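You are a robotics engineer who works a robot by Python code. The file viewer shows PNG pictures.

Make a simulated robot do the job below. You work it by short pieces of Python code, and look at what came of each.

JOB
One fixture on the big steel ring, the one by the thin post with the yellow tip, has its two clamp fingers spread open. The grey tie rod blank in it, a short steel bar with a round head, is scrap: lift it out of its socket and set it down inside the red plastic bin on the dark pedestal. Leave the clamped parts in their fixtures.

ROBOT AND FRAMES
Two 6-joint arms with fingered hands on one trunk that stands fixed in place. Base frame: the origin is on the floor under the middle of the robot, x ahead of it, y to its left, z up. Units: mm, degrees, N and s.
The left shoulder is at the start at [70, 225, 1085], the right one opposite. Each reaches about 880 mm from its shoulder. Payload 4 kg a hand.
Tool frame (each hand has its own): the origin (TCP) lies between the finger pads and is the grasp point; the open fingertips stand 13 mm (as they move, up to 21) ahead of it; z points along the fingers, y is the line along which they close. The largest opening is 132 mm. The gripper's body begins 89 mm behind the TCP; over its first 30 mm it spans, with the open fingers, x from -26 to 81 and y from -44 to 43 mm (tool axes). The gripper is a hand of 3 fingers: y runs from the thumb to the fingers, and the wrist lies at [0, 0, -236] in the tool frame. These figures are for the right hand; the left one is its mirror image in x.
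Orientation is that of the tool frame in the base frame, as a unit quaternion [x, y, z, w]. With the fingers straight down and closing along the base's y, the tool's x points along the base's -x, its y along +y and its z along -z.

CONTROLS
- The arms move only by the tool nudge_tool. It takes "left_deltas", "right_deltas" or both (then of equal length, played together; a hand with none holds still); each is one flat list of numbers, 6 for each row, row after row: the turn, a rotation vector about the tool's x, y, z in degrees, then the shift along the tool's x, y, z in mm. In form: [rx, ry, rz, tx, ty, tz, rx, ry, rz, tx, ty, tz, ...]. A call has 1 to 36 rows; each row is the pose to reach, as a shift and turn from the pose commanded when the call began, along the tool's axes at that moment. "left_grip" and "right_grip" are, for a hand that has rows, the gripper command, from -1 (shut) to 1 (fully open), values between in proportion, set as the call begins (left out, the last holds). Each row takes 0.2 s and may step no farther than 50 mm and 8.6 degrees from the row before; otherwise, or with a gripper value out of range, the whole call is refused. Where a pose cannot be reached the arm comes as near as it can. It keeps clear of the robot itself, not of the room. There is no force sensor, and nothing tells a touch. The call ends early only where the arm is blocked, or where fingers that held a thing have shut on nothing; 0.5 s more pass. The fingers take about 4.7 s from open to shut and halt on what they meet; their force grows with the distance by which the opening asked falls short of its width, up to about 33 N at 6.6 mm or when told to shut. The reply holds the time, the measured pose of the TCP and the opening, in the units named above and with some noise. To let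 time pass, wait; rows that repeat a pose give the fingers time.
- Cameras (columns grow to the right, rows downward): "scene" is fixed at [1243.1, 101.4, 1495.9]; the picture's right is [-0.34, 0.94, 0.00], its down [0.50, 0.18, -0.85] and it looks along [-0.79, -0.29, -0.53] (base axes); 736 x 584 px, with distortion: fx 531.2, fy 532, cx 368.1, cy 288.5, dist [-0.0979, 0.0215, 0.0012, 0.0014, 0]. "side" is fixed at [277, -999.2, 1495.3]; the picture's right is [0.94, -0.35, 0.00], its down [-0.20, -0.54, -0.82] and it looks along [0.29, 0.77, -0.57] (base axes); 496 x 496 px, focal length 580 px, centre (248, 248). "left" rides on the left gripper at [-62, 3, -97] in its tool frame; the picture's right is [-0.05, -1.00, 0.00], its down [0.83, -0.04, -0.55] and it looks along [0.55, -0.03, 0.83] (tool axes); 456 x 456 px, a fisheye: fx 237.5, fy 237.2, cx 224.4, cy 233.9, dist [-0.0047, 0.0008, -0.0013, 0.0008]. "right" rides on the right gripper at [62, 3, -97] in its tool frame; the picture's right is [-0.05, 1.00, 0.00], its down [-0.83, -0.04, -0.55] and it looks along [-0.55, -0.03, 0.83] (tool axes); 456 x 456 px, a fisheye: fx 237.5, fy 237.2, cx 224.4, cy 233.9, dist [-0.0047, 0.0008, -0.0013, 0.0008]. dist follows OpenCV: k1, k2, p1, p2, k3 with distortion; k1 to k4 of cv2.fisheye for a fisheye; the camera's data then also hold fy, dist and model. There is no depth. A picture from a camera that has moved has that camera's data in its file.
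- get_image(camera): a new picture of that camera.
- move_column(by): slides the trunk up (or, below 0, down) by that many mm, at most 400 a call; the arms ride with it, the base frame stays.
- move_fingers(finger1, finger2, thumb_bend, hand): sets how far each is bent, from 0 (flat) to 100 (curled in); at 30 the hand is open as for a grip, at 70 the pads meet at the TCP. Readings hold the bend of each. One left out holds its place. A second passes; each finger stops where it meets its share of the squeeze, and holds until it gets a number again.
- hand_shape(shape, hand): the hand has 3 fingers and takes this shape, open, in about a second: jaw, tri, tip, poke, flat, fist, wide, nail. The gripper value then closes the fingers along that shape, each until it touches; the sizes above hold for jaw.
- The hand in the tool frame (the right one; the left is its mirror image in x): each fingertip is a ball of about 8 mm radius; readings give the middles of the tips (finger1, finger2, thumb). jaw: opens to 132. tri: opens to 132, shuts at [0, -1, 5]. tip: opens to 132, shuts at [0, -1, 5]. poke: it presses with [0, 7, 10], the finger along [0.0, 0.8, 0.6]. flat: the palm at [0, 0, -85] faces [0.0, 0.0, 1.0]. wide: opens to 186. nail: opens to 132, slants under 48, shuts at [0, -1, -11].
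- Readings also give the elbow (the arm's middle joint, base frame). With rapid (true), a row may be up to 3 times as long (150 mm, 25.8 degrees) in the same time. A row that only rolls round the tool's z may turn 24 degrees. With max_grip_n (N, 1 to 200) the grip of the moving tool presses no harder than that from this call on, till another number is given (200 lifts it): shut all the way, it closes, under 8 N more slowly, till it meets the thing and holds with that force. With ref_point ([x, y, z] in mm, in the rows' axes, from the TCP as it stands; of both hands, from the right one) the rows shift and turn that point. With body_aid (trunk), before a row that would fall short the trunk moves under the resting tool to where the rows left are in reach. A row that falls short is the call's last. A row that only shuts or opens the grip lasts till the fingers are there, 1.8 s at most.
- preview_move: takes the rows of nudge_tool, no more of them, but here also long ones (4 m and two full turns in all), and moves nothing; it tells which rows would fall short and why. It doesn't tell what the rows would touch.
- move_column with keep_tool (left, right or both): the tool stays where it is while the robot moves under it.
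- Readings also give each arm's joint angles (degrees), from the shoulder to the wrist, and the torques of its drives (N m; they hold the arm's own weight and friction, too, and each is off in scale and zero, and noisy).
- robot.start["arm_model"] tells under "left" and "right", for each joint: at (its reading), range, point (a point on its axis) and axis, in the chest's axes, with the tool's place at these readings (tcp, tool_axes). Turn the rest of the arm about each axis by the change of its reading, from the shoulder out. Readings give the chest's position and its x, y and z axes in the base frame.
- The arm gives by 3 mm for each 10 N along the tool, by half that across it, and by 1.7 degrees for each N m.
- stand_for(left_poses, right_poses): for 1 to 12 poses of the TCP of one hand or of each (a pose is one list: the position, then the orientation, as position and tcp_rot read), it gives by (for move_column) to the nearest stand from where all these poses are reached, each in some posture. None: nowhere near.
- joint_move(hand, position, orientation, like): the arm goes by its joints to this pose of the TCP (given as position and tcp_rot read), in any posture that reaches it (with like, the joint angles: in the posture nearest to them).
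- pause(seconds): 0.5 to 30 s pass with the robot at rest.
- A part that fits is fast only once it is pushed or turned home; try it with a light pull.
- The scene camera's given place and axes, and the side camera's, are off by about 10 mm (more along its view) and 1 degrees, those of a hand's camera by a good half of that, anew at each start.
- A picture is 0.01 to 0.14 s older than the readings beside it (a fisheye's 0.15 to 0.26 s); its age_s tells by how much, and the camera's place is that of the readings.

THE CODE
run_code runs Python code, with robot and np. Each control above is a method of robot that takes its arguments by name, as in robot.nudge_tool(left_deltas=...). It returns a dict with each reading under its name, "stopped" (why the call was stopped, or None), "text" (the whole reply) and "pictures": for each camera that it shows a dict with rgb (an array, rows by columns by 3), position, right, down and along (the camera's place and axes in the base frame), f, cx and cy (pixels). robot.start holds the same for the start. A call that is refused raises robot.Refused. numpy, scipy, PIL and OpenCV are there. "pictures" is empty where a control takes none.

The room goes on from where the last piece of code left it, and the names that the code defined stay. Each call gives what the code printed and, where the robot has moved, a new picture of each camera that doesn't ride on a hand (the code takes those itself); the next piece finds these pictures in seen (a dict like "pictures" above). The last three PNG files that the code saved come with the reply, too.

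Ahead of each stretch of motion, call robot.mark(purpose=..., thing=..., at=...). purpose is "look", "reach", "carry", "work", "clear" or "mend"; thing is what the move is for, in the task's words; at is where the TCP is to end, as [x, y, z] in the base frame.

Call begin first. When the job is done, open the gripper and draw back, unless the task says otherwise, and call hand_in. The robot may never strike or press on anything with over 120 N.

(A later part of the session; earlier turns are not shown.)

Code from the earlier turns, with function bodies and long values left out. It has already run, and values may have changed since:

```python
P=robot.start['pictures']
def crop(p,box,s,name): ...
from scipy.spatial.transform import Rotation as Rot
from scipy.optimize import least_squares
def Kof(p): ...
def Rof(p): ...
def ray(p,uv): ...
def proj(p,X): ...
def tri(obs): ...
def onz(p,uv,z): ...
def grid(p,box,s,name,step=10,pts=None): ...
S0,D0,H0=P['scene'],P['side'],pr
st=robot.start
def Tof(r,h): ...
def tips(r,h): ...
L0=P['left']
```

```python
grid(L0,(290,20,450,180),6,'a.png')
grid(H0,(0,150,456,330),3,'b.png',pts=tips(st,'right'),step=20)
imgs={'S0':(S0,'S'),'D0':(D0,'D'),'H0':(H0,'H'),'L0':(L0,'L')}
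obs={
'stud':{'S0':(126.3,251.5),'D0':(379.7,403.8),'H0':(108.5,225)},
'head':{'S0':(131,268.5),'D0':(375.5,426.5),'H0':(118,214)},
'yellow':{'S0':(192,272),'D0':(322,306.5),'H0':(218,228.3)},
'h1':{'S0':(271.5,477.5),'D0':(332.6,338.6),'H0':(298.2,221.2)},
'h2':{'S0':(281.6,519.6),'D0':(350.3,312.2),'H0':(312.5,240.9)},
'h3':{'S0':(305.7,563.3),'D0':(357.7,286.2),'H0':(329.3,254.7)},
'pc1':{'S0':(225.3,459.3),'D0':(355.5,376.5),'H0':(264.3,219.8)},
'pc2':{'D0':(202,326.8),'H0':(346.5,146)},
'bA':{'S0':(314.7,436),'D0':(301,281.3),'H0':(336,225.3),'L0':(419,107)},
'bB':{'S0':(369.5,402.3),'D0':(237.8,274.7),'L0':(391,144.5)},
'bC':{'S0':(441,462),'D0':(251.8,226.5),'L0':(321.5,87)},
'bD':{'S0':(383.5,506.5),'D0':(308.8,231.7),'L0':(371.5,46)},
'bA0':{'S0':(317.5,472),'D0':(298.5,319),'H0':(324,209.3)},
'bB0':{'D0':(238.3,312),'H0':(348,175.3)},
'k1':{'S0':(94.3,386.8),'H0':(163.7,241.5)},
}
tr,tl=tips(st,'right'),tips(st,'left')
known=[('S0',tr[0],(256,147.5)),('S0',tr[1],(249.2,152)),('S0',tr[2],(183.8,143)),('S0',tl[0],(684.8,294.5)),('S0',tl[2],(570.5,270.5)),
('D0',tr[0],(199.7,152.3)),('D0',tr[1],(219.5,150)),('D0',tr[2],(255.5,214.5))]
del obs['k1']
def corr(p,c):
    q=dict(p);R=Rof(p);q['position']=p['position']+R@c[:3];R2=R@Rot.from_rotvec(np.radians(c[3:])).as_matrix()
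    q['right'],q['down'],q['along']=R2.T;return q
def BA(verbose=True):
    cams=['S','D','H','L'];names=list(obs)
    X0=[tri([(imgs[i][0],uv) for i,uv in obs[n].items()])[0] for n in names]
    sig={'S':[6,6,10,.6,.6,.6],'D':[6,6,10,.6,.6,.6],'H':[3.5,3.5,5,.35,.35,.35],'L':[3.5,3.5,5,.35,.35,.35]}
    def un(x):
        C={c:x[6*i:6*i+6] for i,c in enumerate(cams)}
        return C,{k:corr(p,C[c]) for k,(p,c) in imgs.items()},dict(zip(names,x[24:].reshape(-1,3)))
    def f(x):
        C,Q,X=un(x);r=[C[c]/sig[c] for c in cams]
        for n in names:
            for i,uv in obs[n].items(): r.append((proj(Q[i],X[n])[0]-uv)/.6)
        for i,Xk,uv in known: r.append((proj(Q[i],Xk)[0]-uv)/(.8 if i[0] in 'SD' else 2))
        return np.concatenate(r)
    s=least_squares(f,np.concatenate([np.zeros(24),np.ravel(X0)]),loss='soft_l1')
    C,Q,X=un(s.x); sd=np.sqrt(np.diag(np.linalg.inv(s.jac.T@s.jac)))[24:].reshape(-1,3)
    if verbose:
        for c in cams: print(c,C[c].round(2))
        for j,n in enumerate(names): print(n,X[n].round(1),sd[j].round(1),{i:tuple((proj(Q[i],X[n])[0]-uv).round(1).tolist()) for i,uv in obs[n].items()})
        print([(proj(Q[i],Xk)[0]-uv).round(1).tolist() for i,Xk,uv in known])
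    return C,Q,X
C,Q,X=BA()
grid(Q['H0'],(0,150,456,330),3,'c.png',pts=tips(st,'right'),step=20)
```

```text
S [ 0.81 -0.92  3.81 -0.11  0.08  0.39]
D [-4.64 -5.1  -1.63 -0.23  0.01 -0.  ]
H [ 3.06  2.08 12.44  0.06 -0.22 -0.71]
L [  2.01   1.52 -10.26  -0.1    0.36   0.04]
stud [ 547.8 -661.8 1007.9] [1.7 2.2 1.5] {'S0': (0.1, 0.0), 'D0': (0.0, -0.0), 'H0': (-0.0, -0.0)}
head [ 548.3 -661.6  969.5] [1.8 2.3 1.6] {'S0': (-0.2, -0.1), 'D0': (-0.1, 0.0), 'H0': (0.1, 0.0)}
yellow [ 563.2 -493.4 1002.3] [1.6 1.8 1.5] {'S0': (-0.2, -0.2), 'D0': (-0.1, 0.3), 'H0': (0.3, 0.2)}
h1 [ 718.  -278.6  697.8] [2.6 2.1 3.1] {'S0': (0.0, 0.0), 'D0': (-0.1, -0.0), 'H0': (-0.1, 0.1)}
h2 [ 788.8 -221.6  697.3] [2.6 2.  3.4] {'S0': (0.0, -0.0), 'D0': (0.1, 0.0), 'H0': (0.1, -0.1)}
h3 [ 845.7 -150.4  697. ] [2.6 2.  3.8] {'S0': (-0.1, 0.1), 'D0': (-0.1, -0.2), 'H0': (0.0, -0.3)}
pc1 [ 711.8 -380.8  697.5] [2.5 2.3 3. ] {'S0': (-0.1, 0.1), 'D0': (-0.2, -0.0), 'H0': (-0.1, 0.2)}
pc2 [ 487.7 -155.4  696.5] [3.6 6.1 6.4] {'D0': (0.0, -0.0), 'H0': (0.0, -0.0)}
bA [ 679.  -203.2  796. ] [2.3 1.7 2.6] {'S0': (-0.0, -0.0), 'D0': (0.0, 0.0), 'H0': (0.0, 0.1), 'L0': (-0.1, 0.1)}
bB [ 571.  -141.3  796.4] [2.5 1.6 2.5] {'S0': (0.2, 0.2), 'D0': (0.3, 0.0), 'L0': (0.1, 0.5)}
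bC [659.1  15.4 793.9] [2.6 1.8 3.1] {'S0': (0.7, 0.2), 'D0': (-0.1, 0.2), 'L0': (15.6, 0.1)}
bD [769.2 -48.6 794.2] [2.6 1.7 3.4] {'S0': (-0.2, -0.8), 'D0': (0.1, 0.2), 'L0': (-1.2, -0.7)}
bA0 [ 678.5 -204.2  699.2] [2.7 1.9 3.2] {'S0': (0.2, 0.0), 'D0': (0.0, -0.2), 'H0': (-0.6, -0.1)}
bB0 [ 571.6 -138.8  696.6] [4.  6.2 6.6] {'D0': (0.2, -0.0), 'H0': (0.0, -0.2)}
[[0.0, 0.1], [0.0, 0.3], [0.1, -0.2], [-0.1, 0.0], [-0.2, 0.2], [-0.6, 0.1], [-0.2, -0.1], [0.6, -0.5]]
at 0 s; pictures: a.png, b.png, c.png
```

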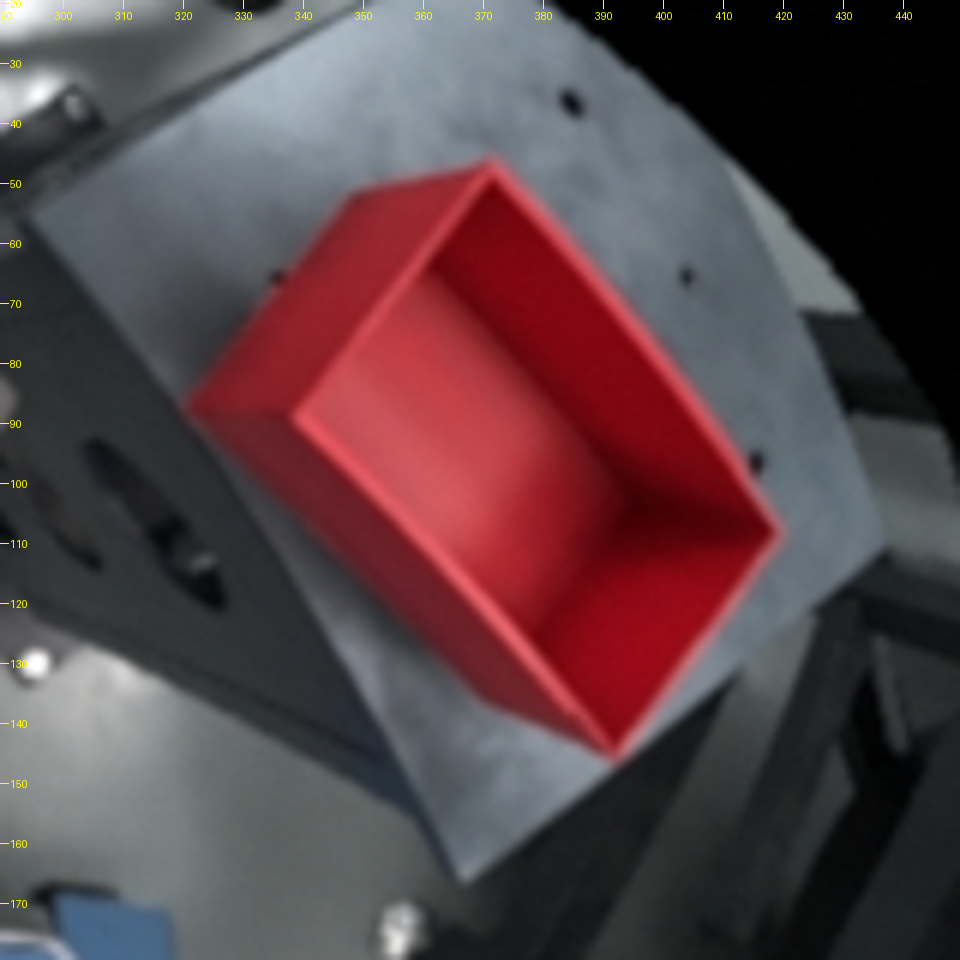

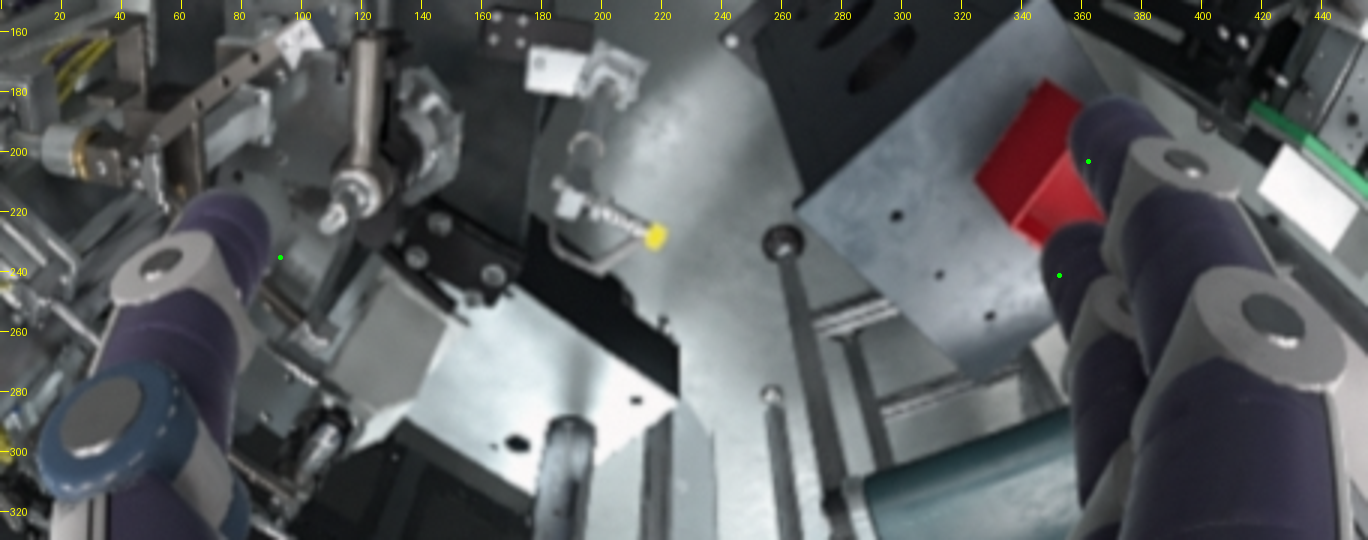

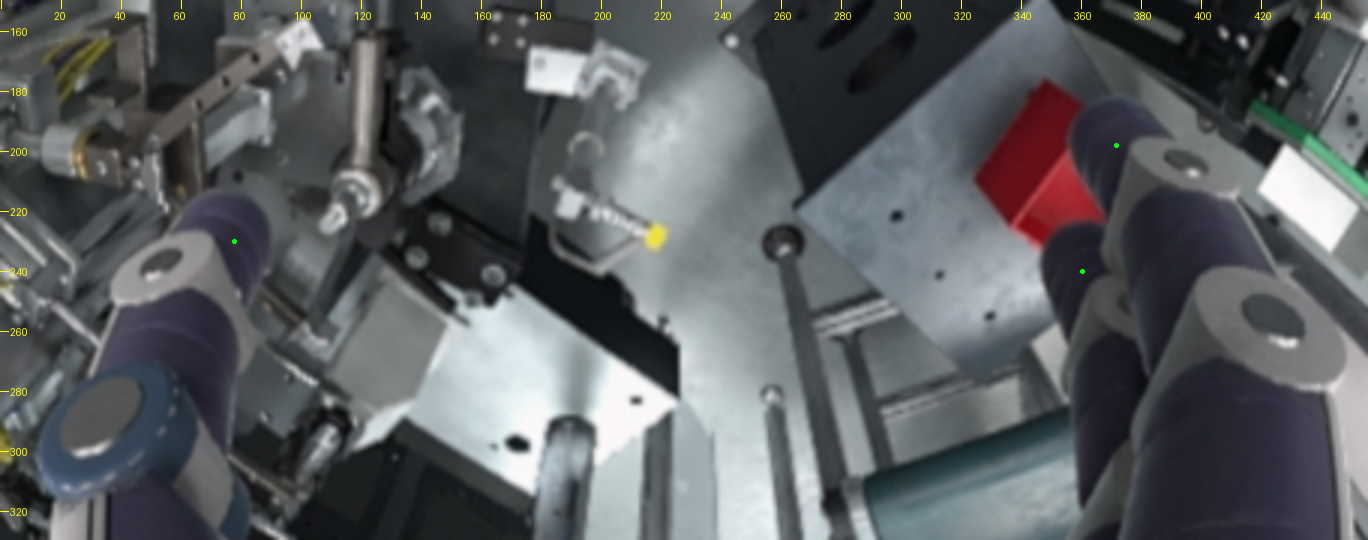

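```python
obs['bC']['L0']=(338,88.5); obs['bB']['L0']=(391.8,146); obs['bA']['L0']=(420,108)
obs['h3']['L0']=(384.6,36.5);obs['h2']['L0']=(403.8,65.3);obs['h1']['L0']=(415.3,96.5);obs['pc2']['L0']=(366.6,166.5);obs['pc1']['L0']=(437,110.5)
obs['pc3']={'S0':(467,542.2),'L0':(294,55.3)}
obs['bD0']={'S0':(383.3,540.7),'L0':(349,51.3)}
obs['bC0']={'S0':(437,498.5),'L0':(320.5,87.7)}
obs['send']={'S0':(167.3,255.5),'H0':(122,162.3)}
known+=[('H0',tr[2],(74,229)),('H0',tr[0],(373.5,198.5)),('H0',tr[1],(362,238.5))]
C,Q,X=BA()
S,D,H=Q['S0'],Q['D0'],Q['H0']
# clamp jaw corners
print('jaw',tri([(D,(296.7,423)),(H,(107,165.5))]),tri([(D,(312,435.5)),(H,(97.5,173))]),tri([(D,(284.3,433)),(H,(101.5,155.3))]),tri([(D,(300,446)),(H,(91,162.8))]))
for uv in [(315.7,463),(335.7,479.3),(355.5,495)]: print('holes',onz(D,uv,985))
for uv in [(464,411),(480,418),(474,433),(457,426)]: print('jaw2',onz(D,uv,998))
# shank edges
for z in (950,955,960):
    print(z,[onz(D,uv,z) for uv in [(320,438),(340,436.7),(358,435)]],[onz(H,uv,z) for uv in [(122.4,165),(121.8,190),(121,203)]],[onz(S,uv,z) for uv in [(165,256.7),(150,264)]])
grid(D,(250,280,496,496),4,'a.png')
grid(S,(0,120,280,400),4,'b.png',step=20)
```

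```text
S [ 1.66  0.59  4.55 -0.01  0.04  0.31]
D [-4.11 -4.93  0.46 -0.18 -0.03 -0.09]
H [ 3.06  2.24 14.35  0.05 -0.07 -0.74]
L [-0.4  -0.76 -9.76  0.01  0.31  0.25]
stud [ 548.6 -660.3 1007.7] [1.4 1.6 1.4] {'S0': (0.3, 0.2), 'D0': (0.1, -0.1), 'H0': (-0.2, 0.0)}
head [ 549.  -660.1  969.4] [1.4 1.7 1.5] {'S0': (0.0, 0.1), 'D0': (-0.0, -0.0), 'H0': (-0.1, 0.1)}
yellow [ 563.6 -492.5 1002.5] [1.2 1.2 1.4] {'S0': (-0.1, -0.3), 'D0': (-0.1, 0.4), 'H0': (0.3, 0.2)}
h1 [ 718.2 -277.2  698.3] [2.2 1.7 2.6] {'S0': (0.1, 0.3), 'D0': (-0.1, -0.0), 'H0': (-0.0, 0.1), 'L0': (0.4, 0.4)}
h2 [ 788.9 -220.1  698. ] [2.2 1.7 2.8] {'S0': (0.1, 0.3), 'D0': (0.1, -0.0), 'H0': (0.1, 0.0), 'L0': (0.3, 0.6)}
h3 [ 845.5 -149.1  697.9] [2.3 1.7 3. ] {'S0': (-0.1, 0.2), 'D0': (-0.0, -0.2), 'H0': (0.1, -0.2), 'L0': (0.1, 0.3)}
pc1 [ 711.7 -379.5  698.1] [2.2 1.8 2.5] {'S0': (-0.0, 0.1), 'D0': (-0.4, 0.0), 'H0': (-0.1, 0.1), 'L0': (0.3, -0.3)}
pc2 [ 488.  -155.4  697.7] [2.4 2.  2.7] {'D0': (0.1, -0.0), 'H0': (-0.0, -0.1), 'L0': (-0.1, 0.1)}
bA [ 678.7 -202.7  796.9] [2.  1.5 2.2] {'S0': (-0.1, -0.2), 'D0': (0.0, 0.1), 'H0': (0.1, 0.1), 'L0': (-0.3, -0.2)}
bB [ 570.5 -140.9  797.1] [2.1 1.4 2.2] {'S0': (0.2, 0.0), 'D0': (0.1, 0.1), 'L0': (0.2, 0.0)}
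bC [658.6  15.2 794.7] [2.3 1.4 2.6] {'S0': (0.4, -0.0), 'D0': (-0.0, 0.3), 'L0': (0.4, -0.2)}
bD [769.5 -47.5 794.9] [2.2 1.4 2.7] {'S0': (-0.1, -0.4), 'D0': (0.3, 0.1), 'L0': (-0.7, -0.2)}
bA0 [ 678.5 -203.4  700.1] [2.3 1.6 2.6] {'S0': (0.1, 0.0), 'D0': (-0.0, -0.2), 'H0': (-0.6, -0.1)}
bB0 [ 571.7 -138.5  697.5] [3.2 5.4 6.3] {'D0': (0.2, -0.0), 'H0': (0.1, -0.3)}
pc3 [723.6  81.2 697.2] [2.7 1.3 3.6] {'S0': (0.1, 0.0), 'L0': (0.1, 0.0)}
bD0 [767.5 -47.4 700.3] [2.5 1.6 3.6] {'S0': (-0.2, -0.2), 'L0': (-0.3, -0.2)}
bC0 [659.5  14.6 699.4] [2.7 1.5 3.7] {'S0': (-0.2, -0.2), 'L0': (-0.4, -0.2)}
send [ 465.2 -637.5  960.1] [1.6 2.  2.1] {'S0': (-0.3, -0.1), 'H0': (0.2, -0.1)}
[[0.0, -0.0], [-0.0, 0.2], [0.1, -0.4], [0.1, 0.2], [-0.2, 0.2], [-0.6, 0.0], [-0.2, -0.1], [0.6, -0.3], [1.1, 0.5], [-0.3, -1.5], [-0.3, 1.2]]
jaw (array([ 459.4, -644.7,  996.7]), [array([ 0., -0.]), array([ 0., -0.])]) (array([ 468.4, -663.8,  995.7]), [array([ 0.3, -0.1]), array([ 0. , -0.2])]) (array([ 443.1, -651. ,  995.7]), [array([ 0.5, -0.2]), array([ 0. , -0.4])]) (array([ 451.5, -671.2,  996. ]), [array([ 0.4, -0.1]), array([ 0. , -0.3])])
holes [ 461.4 -688.   985. ]
holes [ 471.9 -711.3  985. ]
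holes [ 482.  -732.8  985. ]
jaw2 [ 633.7 -693.6  998. ]
jaw2 [ 643.7 -707.2  998. ]
jaw2 [ 625.5 -720.7  998. ]
jaw2 [ 614.5 -707.3  998. ]
950 [array([ 492.6, -639.9,  950. ]), array([ 514.5, -646.2,  950. ]), array([ 534.6, -651.2,  950. ])] [array([ 472. , -642.9,  950. ]), array([ 514.3, -652.8,  950. ]), array([ 537.6, -659.8,  950. ])] [array([ 456.9, -651.9,  950. ]), array([ 494.1, -662.2,  950. ])]
955 [array([ 490.7, -643.1,  955. ]), array([ 512.3, -649.3,  955. ]), array([ 532.3, -654.3,  955. ])] [array([ 470.9, -640.5,  955. ]), array([ 512.6, -650.2,  955. ]), array([ 535.5, -657.1,  955. ])] [array([ 464.1, -645. ,  955. ]), array([ 501. , -655.2,  955. ])]
960 [array([ 488.7, -646.4,  960. ]), array([ 510.1, -652.5,  960. ]), array([ 529.9, -657.4,  960. ])] [array([ 469.8, -638. ,  960. ]), array([ 510.9, -647.7,  960. ]), array([ 533.5, -654.4,  960. ])] [array([ 471.3, -638. ,  960. ]), array([ 507.8, -648.1,  960. ])]
at 0 s; pictures: a.png, b.png
```

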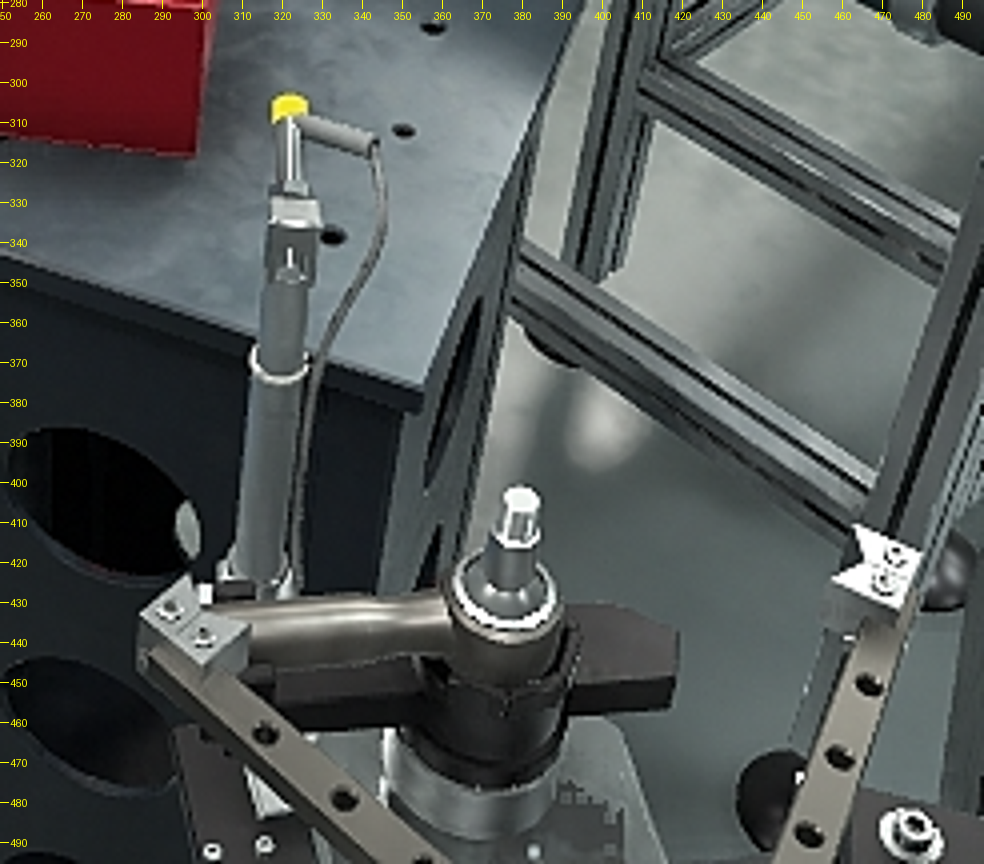

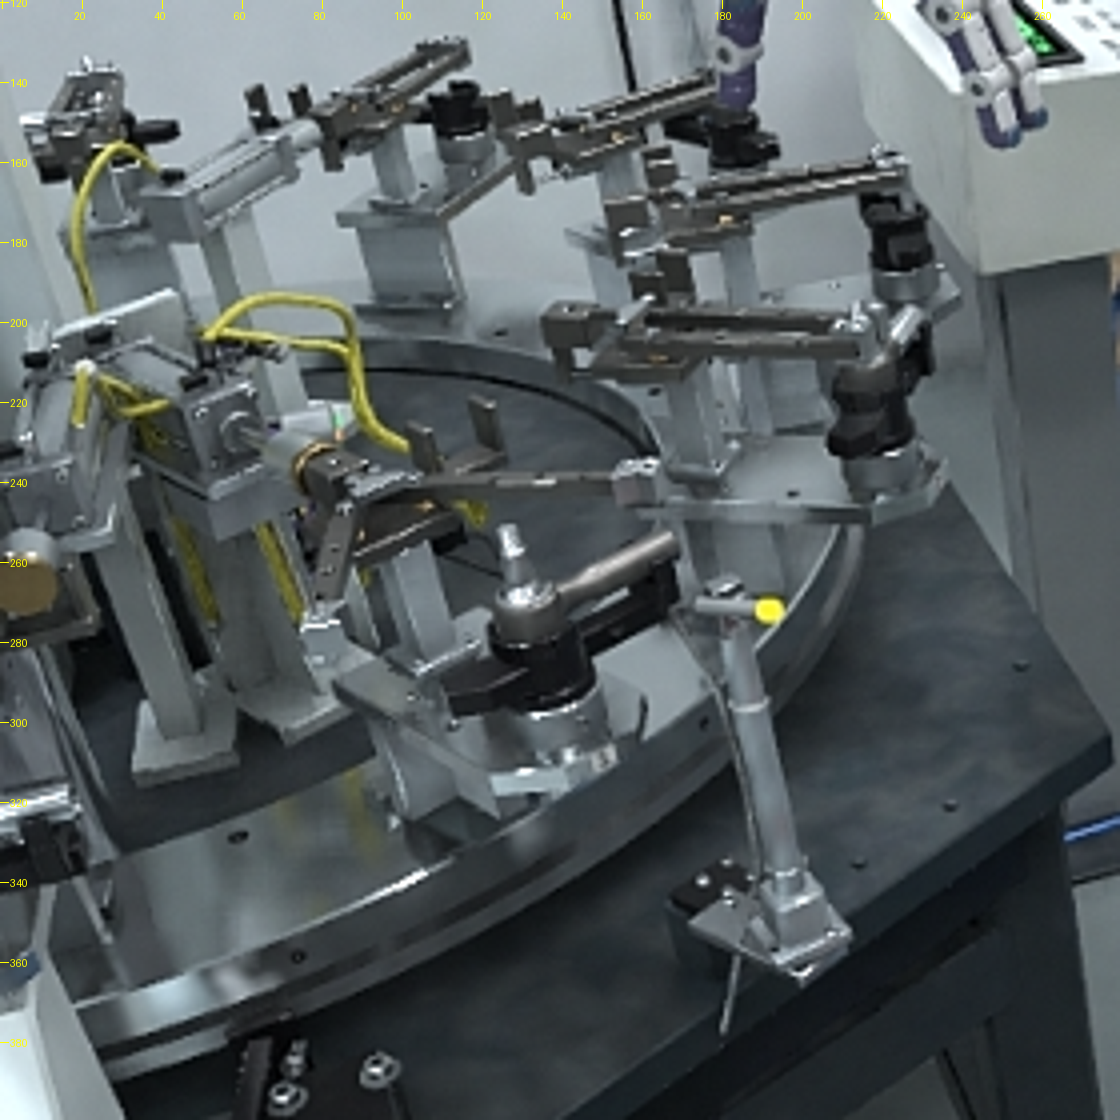

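```python
def Rdown(ax):
    a=np.radians(ax);x=np.array([np.cos(a),np.sin(a),0]);z=np.array([0,0,-1.]);return np.array([x,np.cross(z,x),z]).T
cur=st
def rows(poses,r=None):
    p0,R0=Tof(r or cur,'right');out=[]
    for p,R in poses: out+=list(np.degrees(Rot.from_matrix(R0.T@R).as_rotvec()))+list(R0.T@(np.array(p)-p0))
    return [float(round(v,3)) for v in out]
def ease(t): return t*t*(3-2*t)
def slerp(R0,R1,s): return R0@Rot.from_rotvec(Rot.from_matrix(R0.T@R1).as_rotvec()*s).as_matrix()
def bez(cp,t):
    cp=[np.array(c,float) for c in cp]
    while len(cp)>1: cp=[a*(1-t)+b*t for a,b in zip(cp,cp[1:])]
    return cp[0]
head=np.array([549,-660.1,957.]);Rg=Rdown(165);u=Rg[:,0];v=Rg[:,1]
G=head+44*u; print(G)
Bc=np.mean([X[k] for k in ('bA','bB','bC','bD')],0);print(Bc)
Rb=Rdown(240)
z=np.array([0,0,1.])
r=robot.preview_move(right_deltas=rows([(G+95*z,Rg),(G+7*z,Rg),(G+120*z,Rg),([580,-400,1070],Rdown(195)),([Bc[0],Bc[1],880],Rb),([Bc[0],Bc[1],720],Rb)]))
print(r['text'])
print(robot.stand_for(right_poses=[list(G)+list(Rot.from_matrix(Rg).as_quat()),list(G+120*z)+list(Rot.from_matrix(Rg).as_quat()),[Bc[0],Bc[1],720]+list(Rot.from_matrix(Rb).as_quat())])['text'])
```

```text
[ 506.49926364 -648.71196202  957.        ]
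[669.32607367 -93.98611099 795.89171178]
right hand would fall short: row 3, 5, 6 (row 3: the arm is stretched; short by 6.0 mm and 0.0 degrees; another posture of the arm reaches the last pose; with body_aid the robot looks for a place from which the rows are in reach)
right fingertips at the last pose, as now bent (base frame): [[598.0, -66.0, 714.0], [610.0, -45.0, 714.0], [733.0, -130.0, 716.0]]
by: None
at 0 s; pictures: scene, side
```

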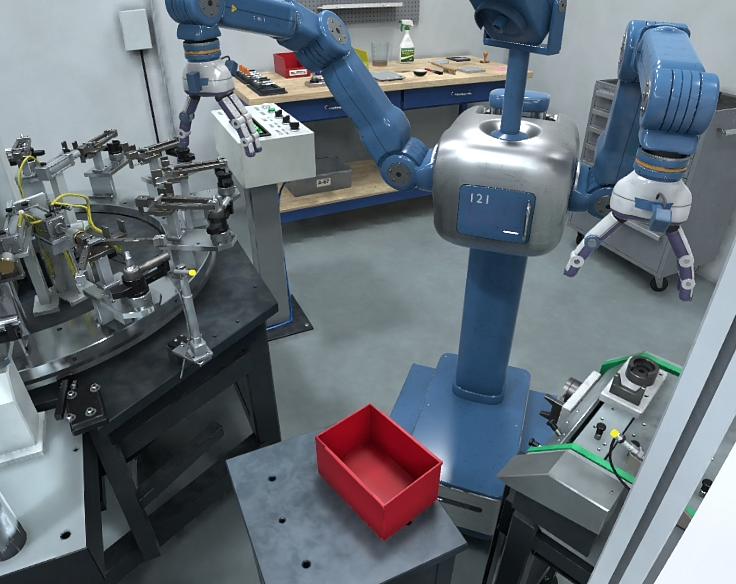

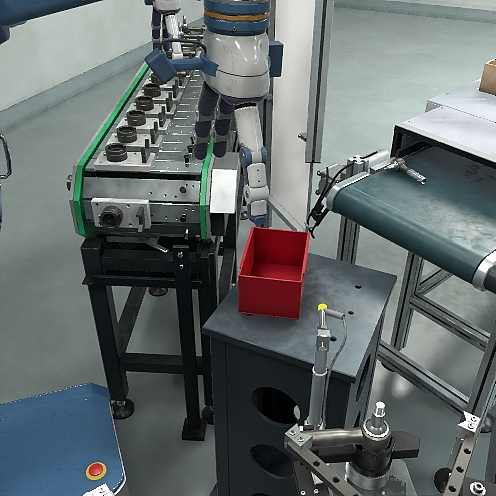

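```python
am=st['arm_model']['right'];at=np.array(am['at']);rng=np.array(am['range']);idx=[0,1,3,4,5,6]
def fk(q,r=None,dz=0,allp=False):
    r=r or cur
    R=np.eye(3);t=np.zeros(3);pts=[]
    for i in range(7):
        p=np.array(am['point'][i]);pts.append(R@p+t)
        if i==2: continue
        a=np.array(am['axis'][i]);Ri=Rot.from_rotvec(a/np.linalg.norm(a)*np.radians(q[i]-at[i])).as_matrix()
        t=t+R@(p-Ri@p);R=R@Ri
    Cx=np.array(r['chest axes']).T;cp=np.array(r['chest position'])+[0,0,dz]
    if allp: return np.array(pts)@Cx.T+cp
    return Cx@(R@am['tcp']+t)+cp,Cx@R@np.array(am['tool_axes']).T
print(fk(st['right_joint angles']),Tof(st,'right'))
def ik(p,R,q0,dz=0,lim=True):
    def full(x): q=np.zeros(7);q[idx]=x;return q
    def f(x):
        pp,RR=fk(full(x),dz=dz);return np.r_[pp-p,3*np.degrees(Rot.from_matrix(RR.T@R).as_rotvec())]
    x0=np.array(q0)[idx]
    s=least_squares(f,np.clip(x0,rng[idx,0]+.01,rng[idx,1]-.01),bounds=(rng[idx,0],rng[idx,1])) if lim else least_squares(f,x0)
    return full(s.x),np.linalg.norm(s.fun)
np.set_printoptions(suppress=True,linewidth=160)
rs=np.random.RandomState(0)
def allsol(p,R,dz=0,n=25):
    out=[]
    for _ in range(n):
        q,e=ik(np.array(p),R,rs.uniform(rng[:,0],rng[:,1]),dz)
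        if e<1 and not any(np.abs(q-o).max()<3 for o in out): out.append(q)
    return out
q=st['right_joint angles']
for p,R in [(G+95*z,Rg),(G+7*z,Rg),(G+120*z,Rg),([580,-400,1070],Rdown(195)),([Bc[0],Bc[1],880],Rb),([Bc[0],Bc[1],720],Rb)]:
    q,e=ik(np.array(p),R,q,lim=False);print(np.round(p),q.round(),round(e,1))
    for o in allsol(p,R): print('    ',o.round(),fk(o,allp=True)[3].round())
```

```text
(array([ 422.34021799, -478.20814183, 1217.75381886]), array([[-0.99949488, -0.00555468, -0.02919796],
       [-0.00537019,  0.99999463, -0.00392538],
       [ 0.02920185, -0.00380727, -0.99959454]])) (array([ 446. , -479.7, 1209.8]), array([[-0.99883069, -0.00609241, -0.04795975],
       [-0.00590052,  0.99997402, -0.00414156],
       [ 0.04798374, -0.00385373, -0.99884068]]))
[ 506. -649. 1052.] [127.  42.   0.  18. 156. 100.  65.] 0.0
     [127.  42.   0.  18. 156. 100.  65.] [ 280. -440. 1205.]
     [ 127.   42.    0.   18.  -24. -100. -115.] [ 280. -440. 1205.]
[ 506. -649.  964.] [134.  47.   0.  42. 149.  83.  72.] 0.0
     [ 134.   47.    0.   42.  -31.  -83. -108.] [ 249. -461. 1216.]
     [134.  47.   0.  42. 149.  83.  72.] [ 249. -461. 1216.]
[ 506. -649. 1077.] [125.  41.   0.  11. 157. 105.  63.] 4.3
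[ 580 -400 1070] [145.  20.   0.  61. 163.  83.  65.] 0.0
     [ 145.   20.    0.   61.  -17.  -83. -115.] [ 268. -337. 1316.]
     [145.  20.   0.  61. 163.  83.  65.] [ 268. -337. 1316.]
[669. -94. 880.] [116. -13.   0.  45. 186.  70.  40.] 0.0
     [ 116.  -13.    0.   45.    6.  -70. -140.] [ 366. -150. 1195.]
[669. -94. 720.] [ 96. -13.   0.  36. 182.  60.  42.] 0.0
     [  96.  -13.    0.   36.    2.  -60. -138.] [ 386. -154. 1090.]
at 0 s; pictures: none, as the robot has not moved
```

```python
fk0=fk
Ex=Rot.from_rotvec([0,0.0192,0]).as_matrix()
def fk(q,r=None,dz=0,allp=False):
    o=fk0(q,r,dz,allp)
    return o@Ex.T if allp else (Ex@o[0],Ex@o[1])
print(fk(st['right_joint angles'])[0])
def lean(R,rx,ry=0): return R@Rot.from_rotvec(np.radians([0,ry,0])).as_matrix()@Rot.from_rotvec(np.radians([rx,0,0])).as_matrix()
q0=[96,-13,0,36,170,60,42]
for ax in (240,150):
  for dz in (0,60):
    for rx,ry in [(0,0),(10,0),(-10,0),(20,0),(-20,0),(0,10),(0,-10),(0,20),(0,-20)]:
        R=lean(Rdown(ax),rx,ry)
        q,e=ik(np.array([Bc[0],Bc[1],720]),R,q0,dz=dz,lim=False);print(ax,dz,rx,ry,R[:,2].round(2),q.round(),round(e,1))
for nm,p,R in [('G',G,Rg),('G+100',G+100*z,Rg),('bin',[Bc[0],Bc[1],720],Rb),('bin hi',[Bc[0],Bc[1],860],Rb)]:
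    print(nm,robot.stand_for(right_poses=[[float(a) for a in list(p)+list(Rot.from_matrix(R).as_quat())]])['text'])
```

```text
[ 445.64181146 -478.20814183 1209.42093539]
240 0 0 0 [ 0.  0. -1.] [104. -14.   0.  49. 184.  53.  41.] 0.0
240 0 10 0 [ 0.15 -0.09 -0.98] [110. -18.   0.  62. 177.  39.  49.] 0.0
240 0 -10 0 [-0.15  0.09 -0.98] [ 92. -10.   0.  26. 187.  73.  38.] 0.0
240 0 20 0 [ 0.3  -0.17 -0.94] [113. -22.   0.  71. 164.  27.  65.] 0.0
240 0 -20 0 [-0.3   0.17 -0.94] [ 84.  -8.   0.  11. 191.  84.  36.] 15.9
240 0 0 10 [-0.09 -0.15 -0.98] [ 93. -16.   0.  28. 173.  71.  48.] 0.0
240 0 0 -10 [ 0.09  0.15 -0.98] [109. -11.   0.  61. 197.  41.  28.] 0.0
240 0 0 20 [-0.17 -0.3  -0.94] [ 84. -18.   0.  11. 164.  84.  51.] 13.5
240 0 0 -20 [ 0.17  0.3  -0.94] [111.  -8.   0.  70. 216.  33.   8.] 0.0
240 60 0 0 [ 0.  0. -1.] [ 94. -13.   0.  41. 181.  52.  42.] 0.0
240 60 10 0 [ 0.15 -0.09 -0.98] [100. -17.   0.  56. 172.  37.  53.] 0.0
240 60 -10 0 [-0.15  0.09 -0.98] [ 79. -10.   0.  11. 184.  74.  38.] 5.0
240 60 20 0 [ 0.3  -0.17 -0.94] [103. -21.   0.  65. 154.  26.  73.] 0.0
240 60 -20 0 [-0.3   0.17 -0.94] [ 79.  -8.   0.  11. 191.  77.  35.] 24.3
240 60 0 10 [-0.09 -0.15 -0.98] [ 79. -15.   0.  11. 169.  74.  48.] 3.8
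240 60 0 -10 [ 0.09  0.15 -0.98] [100. -10.   0.  55. 195.  38.  29.] 0.0
240 60 0 20 [-0.17 -0.3  -0.94] [ 78. -17.   0.  11. 163.  77.  52.] 22.0
240 60 0 -20 [ 0.17  0.3  -0.94] [102.  -7.   0.  63. 216.  30.   7.] 0.0
150 0 0 0 [ 0.  0. -1.] [104. -14.   0.  49. 184.  53. 131.] 0.0
150 0 10 0 [-0.09 -0.15 -0.98] [ 93. -16.   0.  28. 173.  71. 138.] 0.0
150 0 -10 0 [ 0.09  0.15 -0.98] [109. -11.   0.  61. 197.  41. 118.] 0.0
150 0 20 0 [-0.17 -0.3  -0.94] [ 84. -18.   0.  11. 164.  84. 141.] 13.5
150 0 -20 0 [ 0.17  0.3  -0.94] [111.  -8.   0.  70. 216.  33.  98.] 0.0
150 0 0 10 [-0.15  0.09 -0.98] [ 77. -10.   0.  -4. 184.  88. 129.] 0.0
150 0 0 -10 [ 0.15 -0.09 -0.98] [110. -18.   0.  62. 177.  39. 139.] 0.0
150 0 0 20 [-0.3   0.17 -0.94] [ 84.  -8.   0.  11. 191.  84. 126.] 15.9
150 0 0 -20 [ 0.3  -0.17 -0.94] [113. -22.   0.  71. 164.  27. 155.] 0.0
150 60 0 0 [ 0.  0. -1.] [ 94. -13.   0.  41. 181.  52. 132.] 0.0
150 60 10 0 [-0.09 -0.15 -0.98] [ 79. -15.   0.  11. 169.  74. 138.] 3.8
150 60 -10 0 [ 0.09  0.15 -0.98] [100. -10.   0.  55. 195.  38. 119.] 0.0
150 60 20 0 [-0.17 -0.3  -0.94] [ 78. -17.   0.  11. 163.  77. 142.] 21.9
150 60 -20 0 [ 0.17  0.3  -0.94] [102.  -7.   0.  63. 216.  30.  97.] 0.0
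150 60 0 10 [-0.15  0.09 -0.98] [ 79. -10.   0.  11. 184.  74. 128.] 5.0
150 60 0 -10 [ 0.15 -0.09 -0.98] [100. -17.   0.  56. 172.  37. 143.] 0.0
150 60 0 20 [-0.3   0.17 -0.94] [ 79.  -8.   0.  11. 191.  77. 125.] 24.2
150 60 0 -20 [ 0.3  -0.17 -0.94] [103. -21.   0.  65. 154.  26. 163.] 0.0
G by: 100.0
G+100 by: 200.0
bin by: None
bin hi by: None
at 0 s; pictures: scene, side
```

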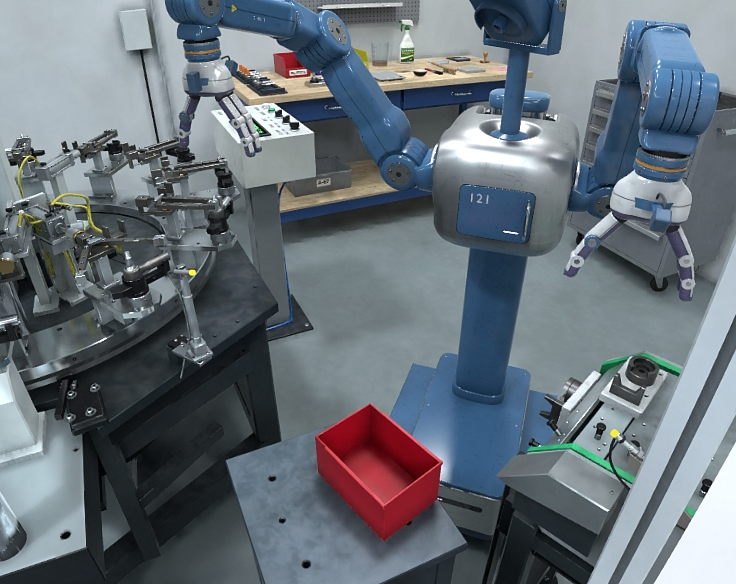

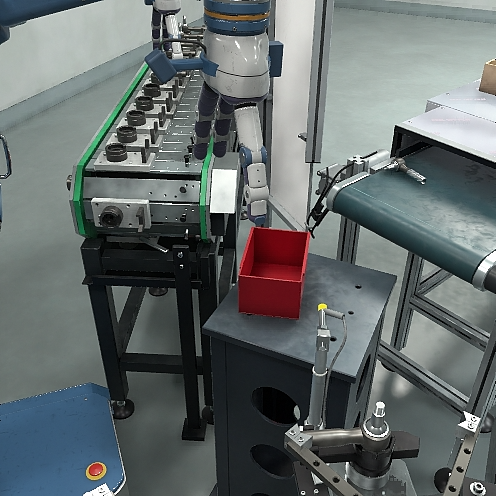

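```python
p0,R0=Tof(st,'right')
for nm,o in [('f mid',[(S,(235,123))]),('f dist',[(S,(243.5,141))]),('t mid',[(S,(183,116))]),('t dist',[(S,(180.5,133))])]:
    oo,d=ray(*o[0]); oo=R0.T@(oo-p0);d=R0.T@d; xx=-21 if nm[0]=='f' else -9.5
    print(nm,(oo+d*(xx-oo[0])/d[0]).round(1))
pl,Rl=Tof(st,'left')
for nm,uv,xx in [('f mid',(686,260.5),-21),('f dist',(688,283.5),-21),('t mid',(591.3,241.7),-9.5),('t dist',(576.5,261),-9.5)]:
    oo,d=ray(S,uv); oo=Rl.T@(oo-pl);d=Rl.T@d
    print('L',nm,(oo+d*(xx-oo[0])/d[0]).round(1))
grid(S,(550,150,720,320),6,'a.png',pts=[pl+Rl@[0,y,zz] for y in (-40,-20,0,20,40) for zz in (-120,-100,-80,-60,0)])
e1=Rb[:,0];e2=Rb[:,1]
for dz in (0,60,100):
  for rx,ry in [(8,8),(10,5),(10,10),(12,8),(8,12),(5,15),(14,4),(15,0)]:
    R=lean(Rb,rx,ry);p=np.array([Bc[0],Bc[1],716])+25*e1-7*e2
    q,e=ik(p,R,q0,dz=dz,lim=False)
    q2,ee=ik(p+110*z,R,q0,dz=dz,lim=False)
    print(dz,rx,ry,q.round(),round(e,1),q2.round(),round(ee,1))
```

```text
f mid [-21.   59.3 -49.1]
f dist [-21.   71.2 -18.4]
t mid [ -9.5 -56.9 -50. ]
t dist [ -9.5 -70.2 -17.5]
L f mid [-21.   59.3 -48.5]
L f dist [-21.   70.8 -16.7]
L t mid [ -9.5 -57.1 -48.5]
L t dist [ -9.5 -70.2 -16.7]
0 8 8 [106. -16.   0.  55. 171.  50.  52.] 0.0 [120. -18.   0.  62. 177.  56.  47.] 0.0
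0 10 5 [109. -17.   0.  61. 172.  42.  52.] 0.0 [123. -18.   0.  67. 178.  50.  46.] 0.0
0 10 10 [105. -18.   0.  55. 167.  50.  55.] 0.0 [120. -19.   0.  62. 174.  56.  49.] 0.0
0 12 8 [108. -18.   0.  60. 167.  44.  56.] 0.0 [122. -19.   0.  66. 175.  51.  49.] 0.0
0 8 12 [103. -17.   0.  49. 167.  56.  54.] 0.0 [118. -18.   0.  57. 173.  62.  49.] 0.0
0 5 15 [ 97. -17.   0.  38. 167.  66.  52.] 0.0 [113. -18.   0.  48. 172.  70.  49.] 0.0
0 14 4 [111. -18.   0.  67. 168.  36.  56.] 0.0 [126. -19.   0.  73. 177.  44.  48.] 0.0
0 15 0 [113. -18.   0.  72. 171.  29.  55.] 0.0 [128. -19.   0.  77. 181.  37.  46.] 0.0
60 8 8 [ 96. -16.   0.  47. 167.  48.  54.] 0.0 [113. -17.   0.  60. 174.  52.  49.] 0.0
60 10 5 [ 99. -16.   0.  54. 167.  41.  55.] 0.0 [116. -17.   0.  66. 175.  45.  49.] 0.0
60 10 10 [ 95. -17.   0.  47. 163.  49.  57.] 0.0 [113. -18.   0.  60. 171.  52.  52.] 0.0
60 12 8 [ 98. -17.   0.  52. 162.  43.  59.] 0.0 [115. -19.   0.  64. 171.  47.  53.] 0.0
60 8 12 [ 92. -16.   0.  40. 163.  56.  55.] 0.0 [110. -18.   0.  54. 170.  58.  51.] 0.0
60 5 15 [ 84. -16.   0.  22. 163.  69.  52.] 0.0 [106. -17.   0.  45. 169.  67.  51.] 0.0
60 14 4 [101. -17.   0.  60. 162.  34.  61.] 0.0 [118. -19.   0.  71. 173.  39.  52.] 0.0
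60 15 0 [103. -16.   0.  65. 164.  27.  60.] 0.0 [120. -18.   0.  75. 176.  32.  50.] 0.0
100 8 8 [ 88. -15.   0.  38. 164.  49.  55.] 0.0 [108. -17.   0.  57. 171.  49.  51.] 0.0
100 10 5 [ 92. -15.   0.  47. 164.  41.  56.] 0.0 [110. -17.   0.  63. 172.  42.  51.] 0.0
100 10 10 [ 87. -16.   0.  38. 160.  50.  58.] 0.0 [107. -18.   0.  57. 168.  50.  54.] 0.0
100 12 8 [ 90. -16.   0.  45. 159.  44.  60.] 0.0 [110. -18.   0.  62. 168.  44.  55.] 0.0
100 8 12 [ 82. -15.   0.  28. 161.  58.  55.] 0.0 [105. -18.   0.  51. 168.  56.  53.] 0.0
100 5 15 [ 74. -15.   0.  11. 160.  69.  52.] 5.8 [100. -17.   0.  41. 167.  65.  52.] 0.0
100 14 4 [ 94. -16.   0.  53. 159.  34.  63.] 0.0 [113. -18.   0.  68. 169.  36.  55.] 0.0
100 15 0 [ 97. -15.   0.  59. 159.  27.  63.] 0.0 [115. -18.   0.  73. 172.  29.  54.] 0.0
at 0 s; pictures: a.png
```

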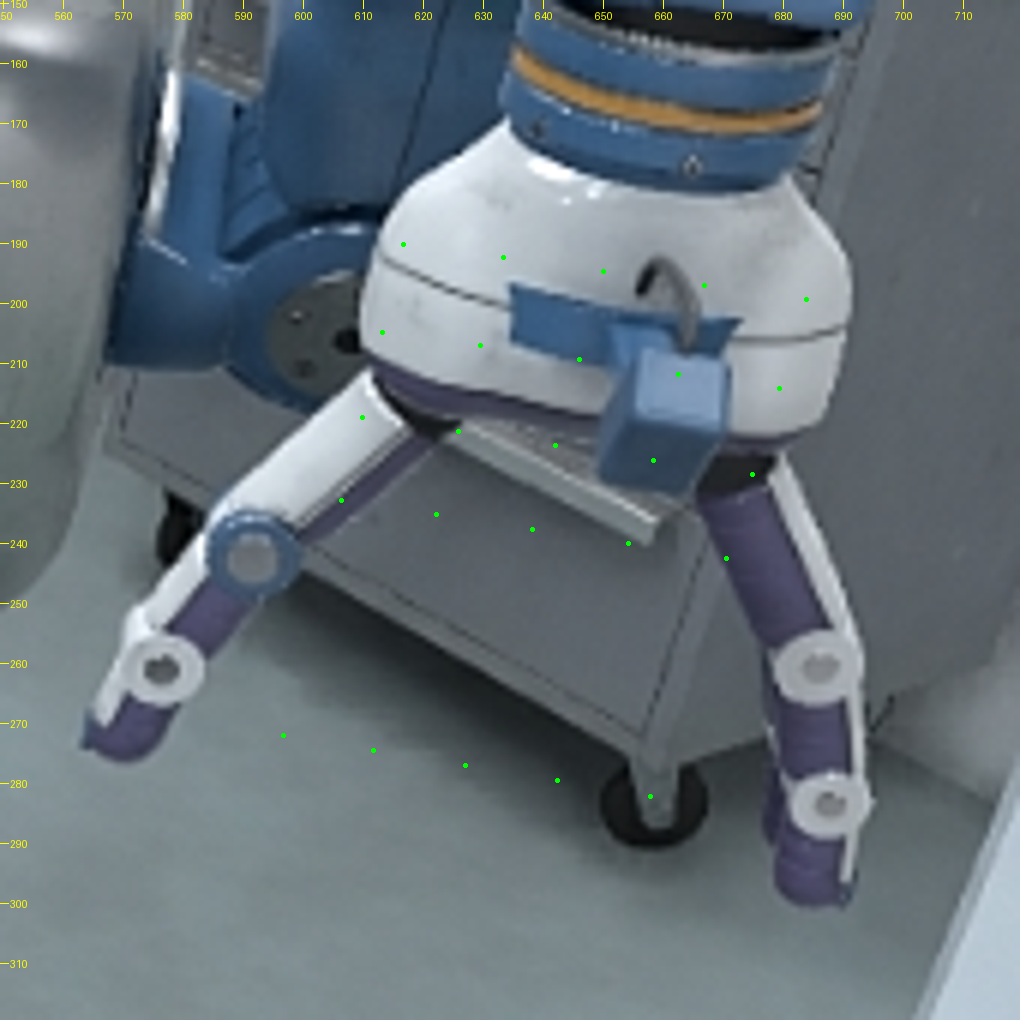

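```python
for ax in (165,175,185):
  for rx in (20,25,28,32):
    R=lean(Rdown(ax),rx);p=np.array([Bc[0],Bc[1],716])+36*e1+7*e2
    q,e=ik(p,R,q0,lim=False); q2,ee=ik(p+120*z,R,q0,lim=False)
    Rq=lean(Rg,rx)
    q3,_=ik(G,Rq,[134,47,0,42,149,83,72],lim=False)
    print(ax,rx,q.round(),round(e,1),q2.round(),round(ee,1),q3.round())
    r=robot.preview_move(right_deltas=rows([(G-95*Rq[:,2],Rq),(G,Rq),(G+100*z,Rq),([570,-420,1060],Rq),([610,-250,900],R),(p+120*z,R),(p+60*z,R),(p,R)]))
    print('    ',r['text'].split('\n')[0])
```

```text
165 20 [ 98. -18.   0.  41. 164.  68. 130.] 0.0 [115. -19.   0.  51. 170.  73. 126.] 0.0 [148.  47.   0.  68. 119.  73.  94.]
     right hand would fall short: row 6, 7, 8 (row 6: joint 4 at its end (1 is at the shoulder); short by 146.0 mm and 0.0 degrees; another posture of the arm reaches the last pose; with body_aid the robot looks for a place from which the rows are in reach)
165 25 [ 93. -19.   0.  31. 159.  76. 132.] 0.0 [111. -21.   0.  45. 166.  79. 128.] 0.0 [148.  46.   0.  71. 114.  73.  99.]
     right hand would fall short: row 8 (row 8: the arm is stretched; short by 35.0 mm and 0.0 degrees; the last pose is in reach with the trunk moved by -50.0 mm; with body_aid the robot looks for a place from which the rows are in reach)
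165 28 [ 87. -20.   0.  22. 156.  82. 132.] 0.0 [109. -21.   0.  41. 163.  83. 129.] 0.0 [147.  45.   0.  72. 112.  73. 102.]
     right hand would fall short: row 7, 8 (row 7: the arm is stretched; short by 10.0 mm and 0.0 degrees; the last pose is in reach with the trunk moved by -100.0 mm; with body_aid the robot looks for a place from which the rows are in reach)
165 32 [ 81. -20.   0.  11. 151.  89. 131.] 4.2 [104. -22.   0.  34. 159.  88. 130.] 0.0 [147.  44.   0.  74. 108.  73. 105.]
     right hand would fall short: row 6, 7, 8 (row 6: the arm is stretched; short by 8.0 mm and 0.0 degrees; no clear posture reaches the last pose from here; with body_aid the robot looks for a place from which the rows are in reach)
175 20 [102. -19.   0.  48. 163.  61. 123.] 0.0 [118. -21.   0.  57. 170.  67. 117.] 0.0 [148.  47.   0.  68. 119.  73.  94.]
     right hand would fall short: row 6, 7, 8 (row 6: joint 4 at its end (1 is at the shoulder); short by 132.0 mm and 0.0 degrees; another posture of the arm reaches the last pose; with body_aid the robot looks for a place from which the rows are in reach)
175 25 [ 98. -21.   0.  43. 158.  67. 126.] 0.0 [116. -22.   0.  53. 166.  71. 120.] 0.0 [148.  46.   0.  71. 114.  73.  99.]
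     right hand would fall short: row 6 (row 6: the arm would meet the robot's body; short by 10.0 mm and 0.0 degrees; another posture of the arm reaches the last pose; with body_aid the robot looks for a place from which the rows are in reach)
175 28 [ 96. -21.   0.  39. 155.  71. 127.] 0.0 [114. -23.   0.  51. 163.  74. 122.] 0.0 [147.  45.   0.  72. 112.  73. 102.]
     right hand would fall short: row 6, 7 (row 6: the arm would meet the robot's body; short by 44.0 mm and 0.0 degrees; another posture of the arm reaches the last pose; with body_aid the robot looks for a place from which the rows are in reach)
175 32 [ 92. -22.   0.  32. 151.  76. 128.] 0.0 [111. -24.   0.  47. 159.  78. 124.] 0.0 [147.  44.   0.  74. 108.  73. 105.]
     right hand would fall short: row 6, 7, 8 (row 6: the arm would meet the robot's body; short by 72.0 mm and 0.0 degrees; the last pose is in reach with the trunk moved by -50.0 mm; with body_aid the robot looks for a place from which the rows are in reach)
185 20 [105. -20.   0.  55. 162.  55. 116.] 0.0 [121. -22.   0.  63. 170.  61. 109.] 0.0 [148.  47.   0.  68. 119.  73.  94.]
     right hand would fall short: row 6, 7 (row 6: joint 4 at its end (1 is at the shoulder); short by 123.0 mm and 0.0 degrees; another posture of the arm reaches the last pose; with body_aid the robot looks for a place from which the rows are in reach)
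185 25 [103. -22.   0.  52. 157.  59. 120.] 0.0 [120. -24.   0.  61. 166.  64. 113.] 0.0 [148.  46.   0.  71. 114.  73.  99.]
     right hand would fall short: row 6, 7, 8 (row 6: the arm would meet the robot's body; short by 69.0 mm and 0.0 degrees; another posture of the arm reaches the last pose; with body_aid the robot looks for a place from which the rows are in reach)
185 28 [101. -23.   0.  50. 154.  61. 122.] 0.0 [119. -25.   0.  59. 163.  66. 115.] 0.0 [147.  45.   0.  72. 112.  73. 102.]
     right hand would fall short: row 6, 7, 8 (row 6: the arm would meet the robot's body; short by 93.0 mm and 0.0 degrees; another posture of the arm reaches the last pose; with body_aid the robot looks for a place from which the rows are in reach)
185 32 [ 99. -24.   0.  46. 150.  65. 125.] 0.0 [117. -26.   0.  57. 159.  68. 117.] 0.0 [147.  44.   0.  74. 108.  73. 105.]
     right hand would fall short: row 6, 7, 8 (row 6: the arm would meet the robot's body; short by 117.0 mm and 0.0 degrees; another posture of the arm reaches the last pose; with body_aid the robot looks for a place from which the rows are in reach)
at 0 s; pictures: scene, side
```

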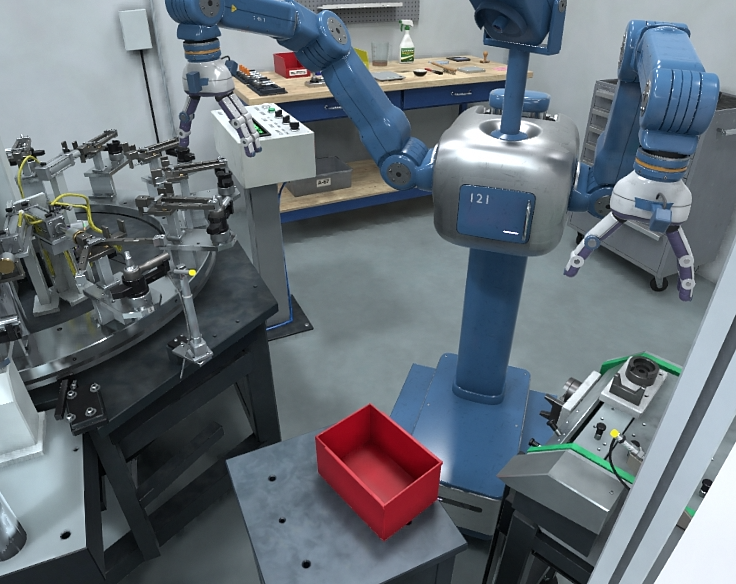

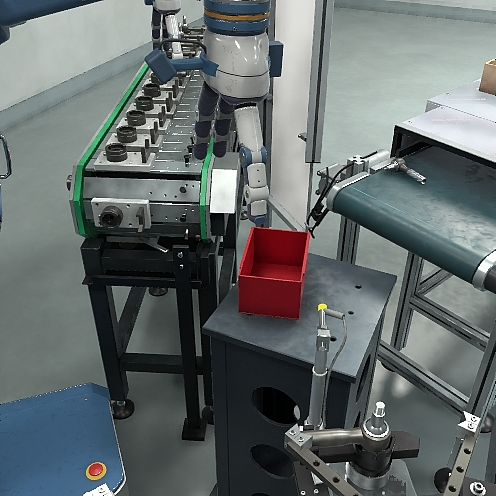

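```python
col,res=tri([(H,(189,299)),(S,(8,543))]);print('column foot',col,res)
o,d=ray(H,(174,410));t=np.linalg.norm(col[:2]-o[:2])/np.linalg.norm(d[:2]);top=o+t*d;print('col top',top)
for uv in [(208,425),(150,415),(100,390),(208,440),(110,425)]: print(uv,onz(H,uv,top[2]),ray(H,uv)[1].round(2))
qs=np.array(st['right_joint angles'])
Ppre=G+np.array([-8,12,100.])
qe,e=ik(Ppre,Rg,[130,42,0,30,-24,-100,-115]);print(qe.round(1),e)
sw=[]
for s in np.linspace(0,1,11):
    q=qs+(qe-qs)*s;p,R=fk(q);sw.append(p);print(round(s,1),p.round(),R[:,2].round(2))
grid(H,(0,0,456,456),2,'a.png',step=20,pts=sw)
grid(S,(0,0,736,584),2,'b.png',step=40,pts=sw)
```

```text
column foot [1005.9 -623.6  713.5] [array([ 1.8, -1.6]), array([-5.5, -1.6])]
col top [1005.80796327 -623.97371247 1124.7770584 ]
(208, 425) [1162.9 -553.6 1124.8] [ 0.97 -0.1  -0.22]
(150, 415) [1099.  -715.7 1124.8] [ 0.92 -0.32 -0.23]
(100, 390) [ 936.9 -801.3 1124.8] [ 0.83 -0.5  -0.26]
(208, 440) [1484.9 -584.1 1124.8] [ 0.98 -0.1  -0.16]
(110, 425) [ 1470.9 -1022.7  1124.8] [ 0.88 -0.45 -0.14]
[ 148.1   46.     0.    43.7  -37.2  -92.6 -106.4] 6.809867907844324e-13
0.0 [ 446. -478. 1209.] [-0.05 -0.   -1.  ]
0.1 [ 509. -581. 1217.] [ 0.18 -0.37 -0.91]
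0.2 [ 561. -666. 1266.] [ 0.37 -0.66 -0.65]
0.3 [ 609. -711. 1333.] [ 0.54 -0.78 -0.3 ]
0.4 [ 656. -707. 1389.] [ 0.71 -0.7  -0.  ]
0.5 [ 699. -668. 1406.] [ 0.87 -0.47  0.13]
0.6 [ 728. -618. 1371.] [ 0.98 -0.19  0.05]
0.7 [ 728. -582. 1289.] [ 0.97  0.03 -0.23]
0.8 [ 689. -576. 1188.] [ 0.8   0.13 -0.59]
0.9 [ 608. -600. 1101.] [ 0.46  0.09 -0.89]
1.0 [ 498. -637. 1057.] [-0.  0. -1.]
at 0 s; pictures: a.png, b.png
```

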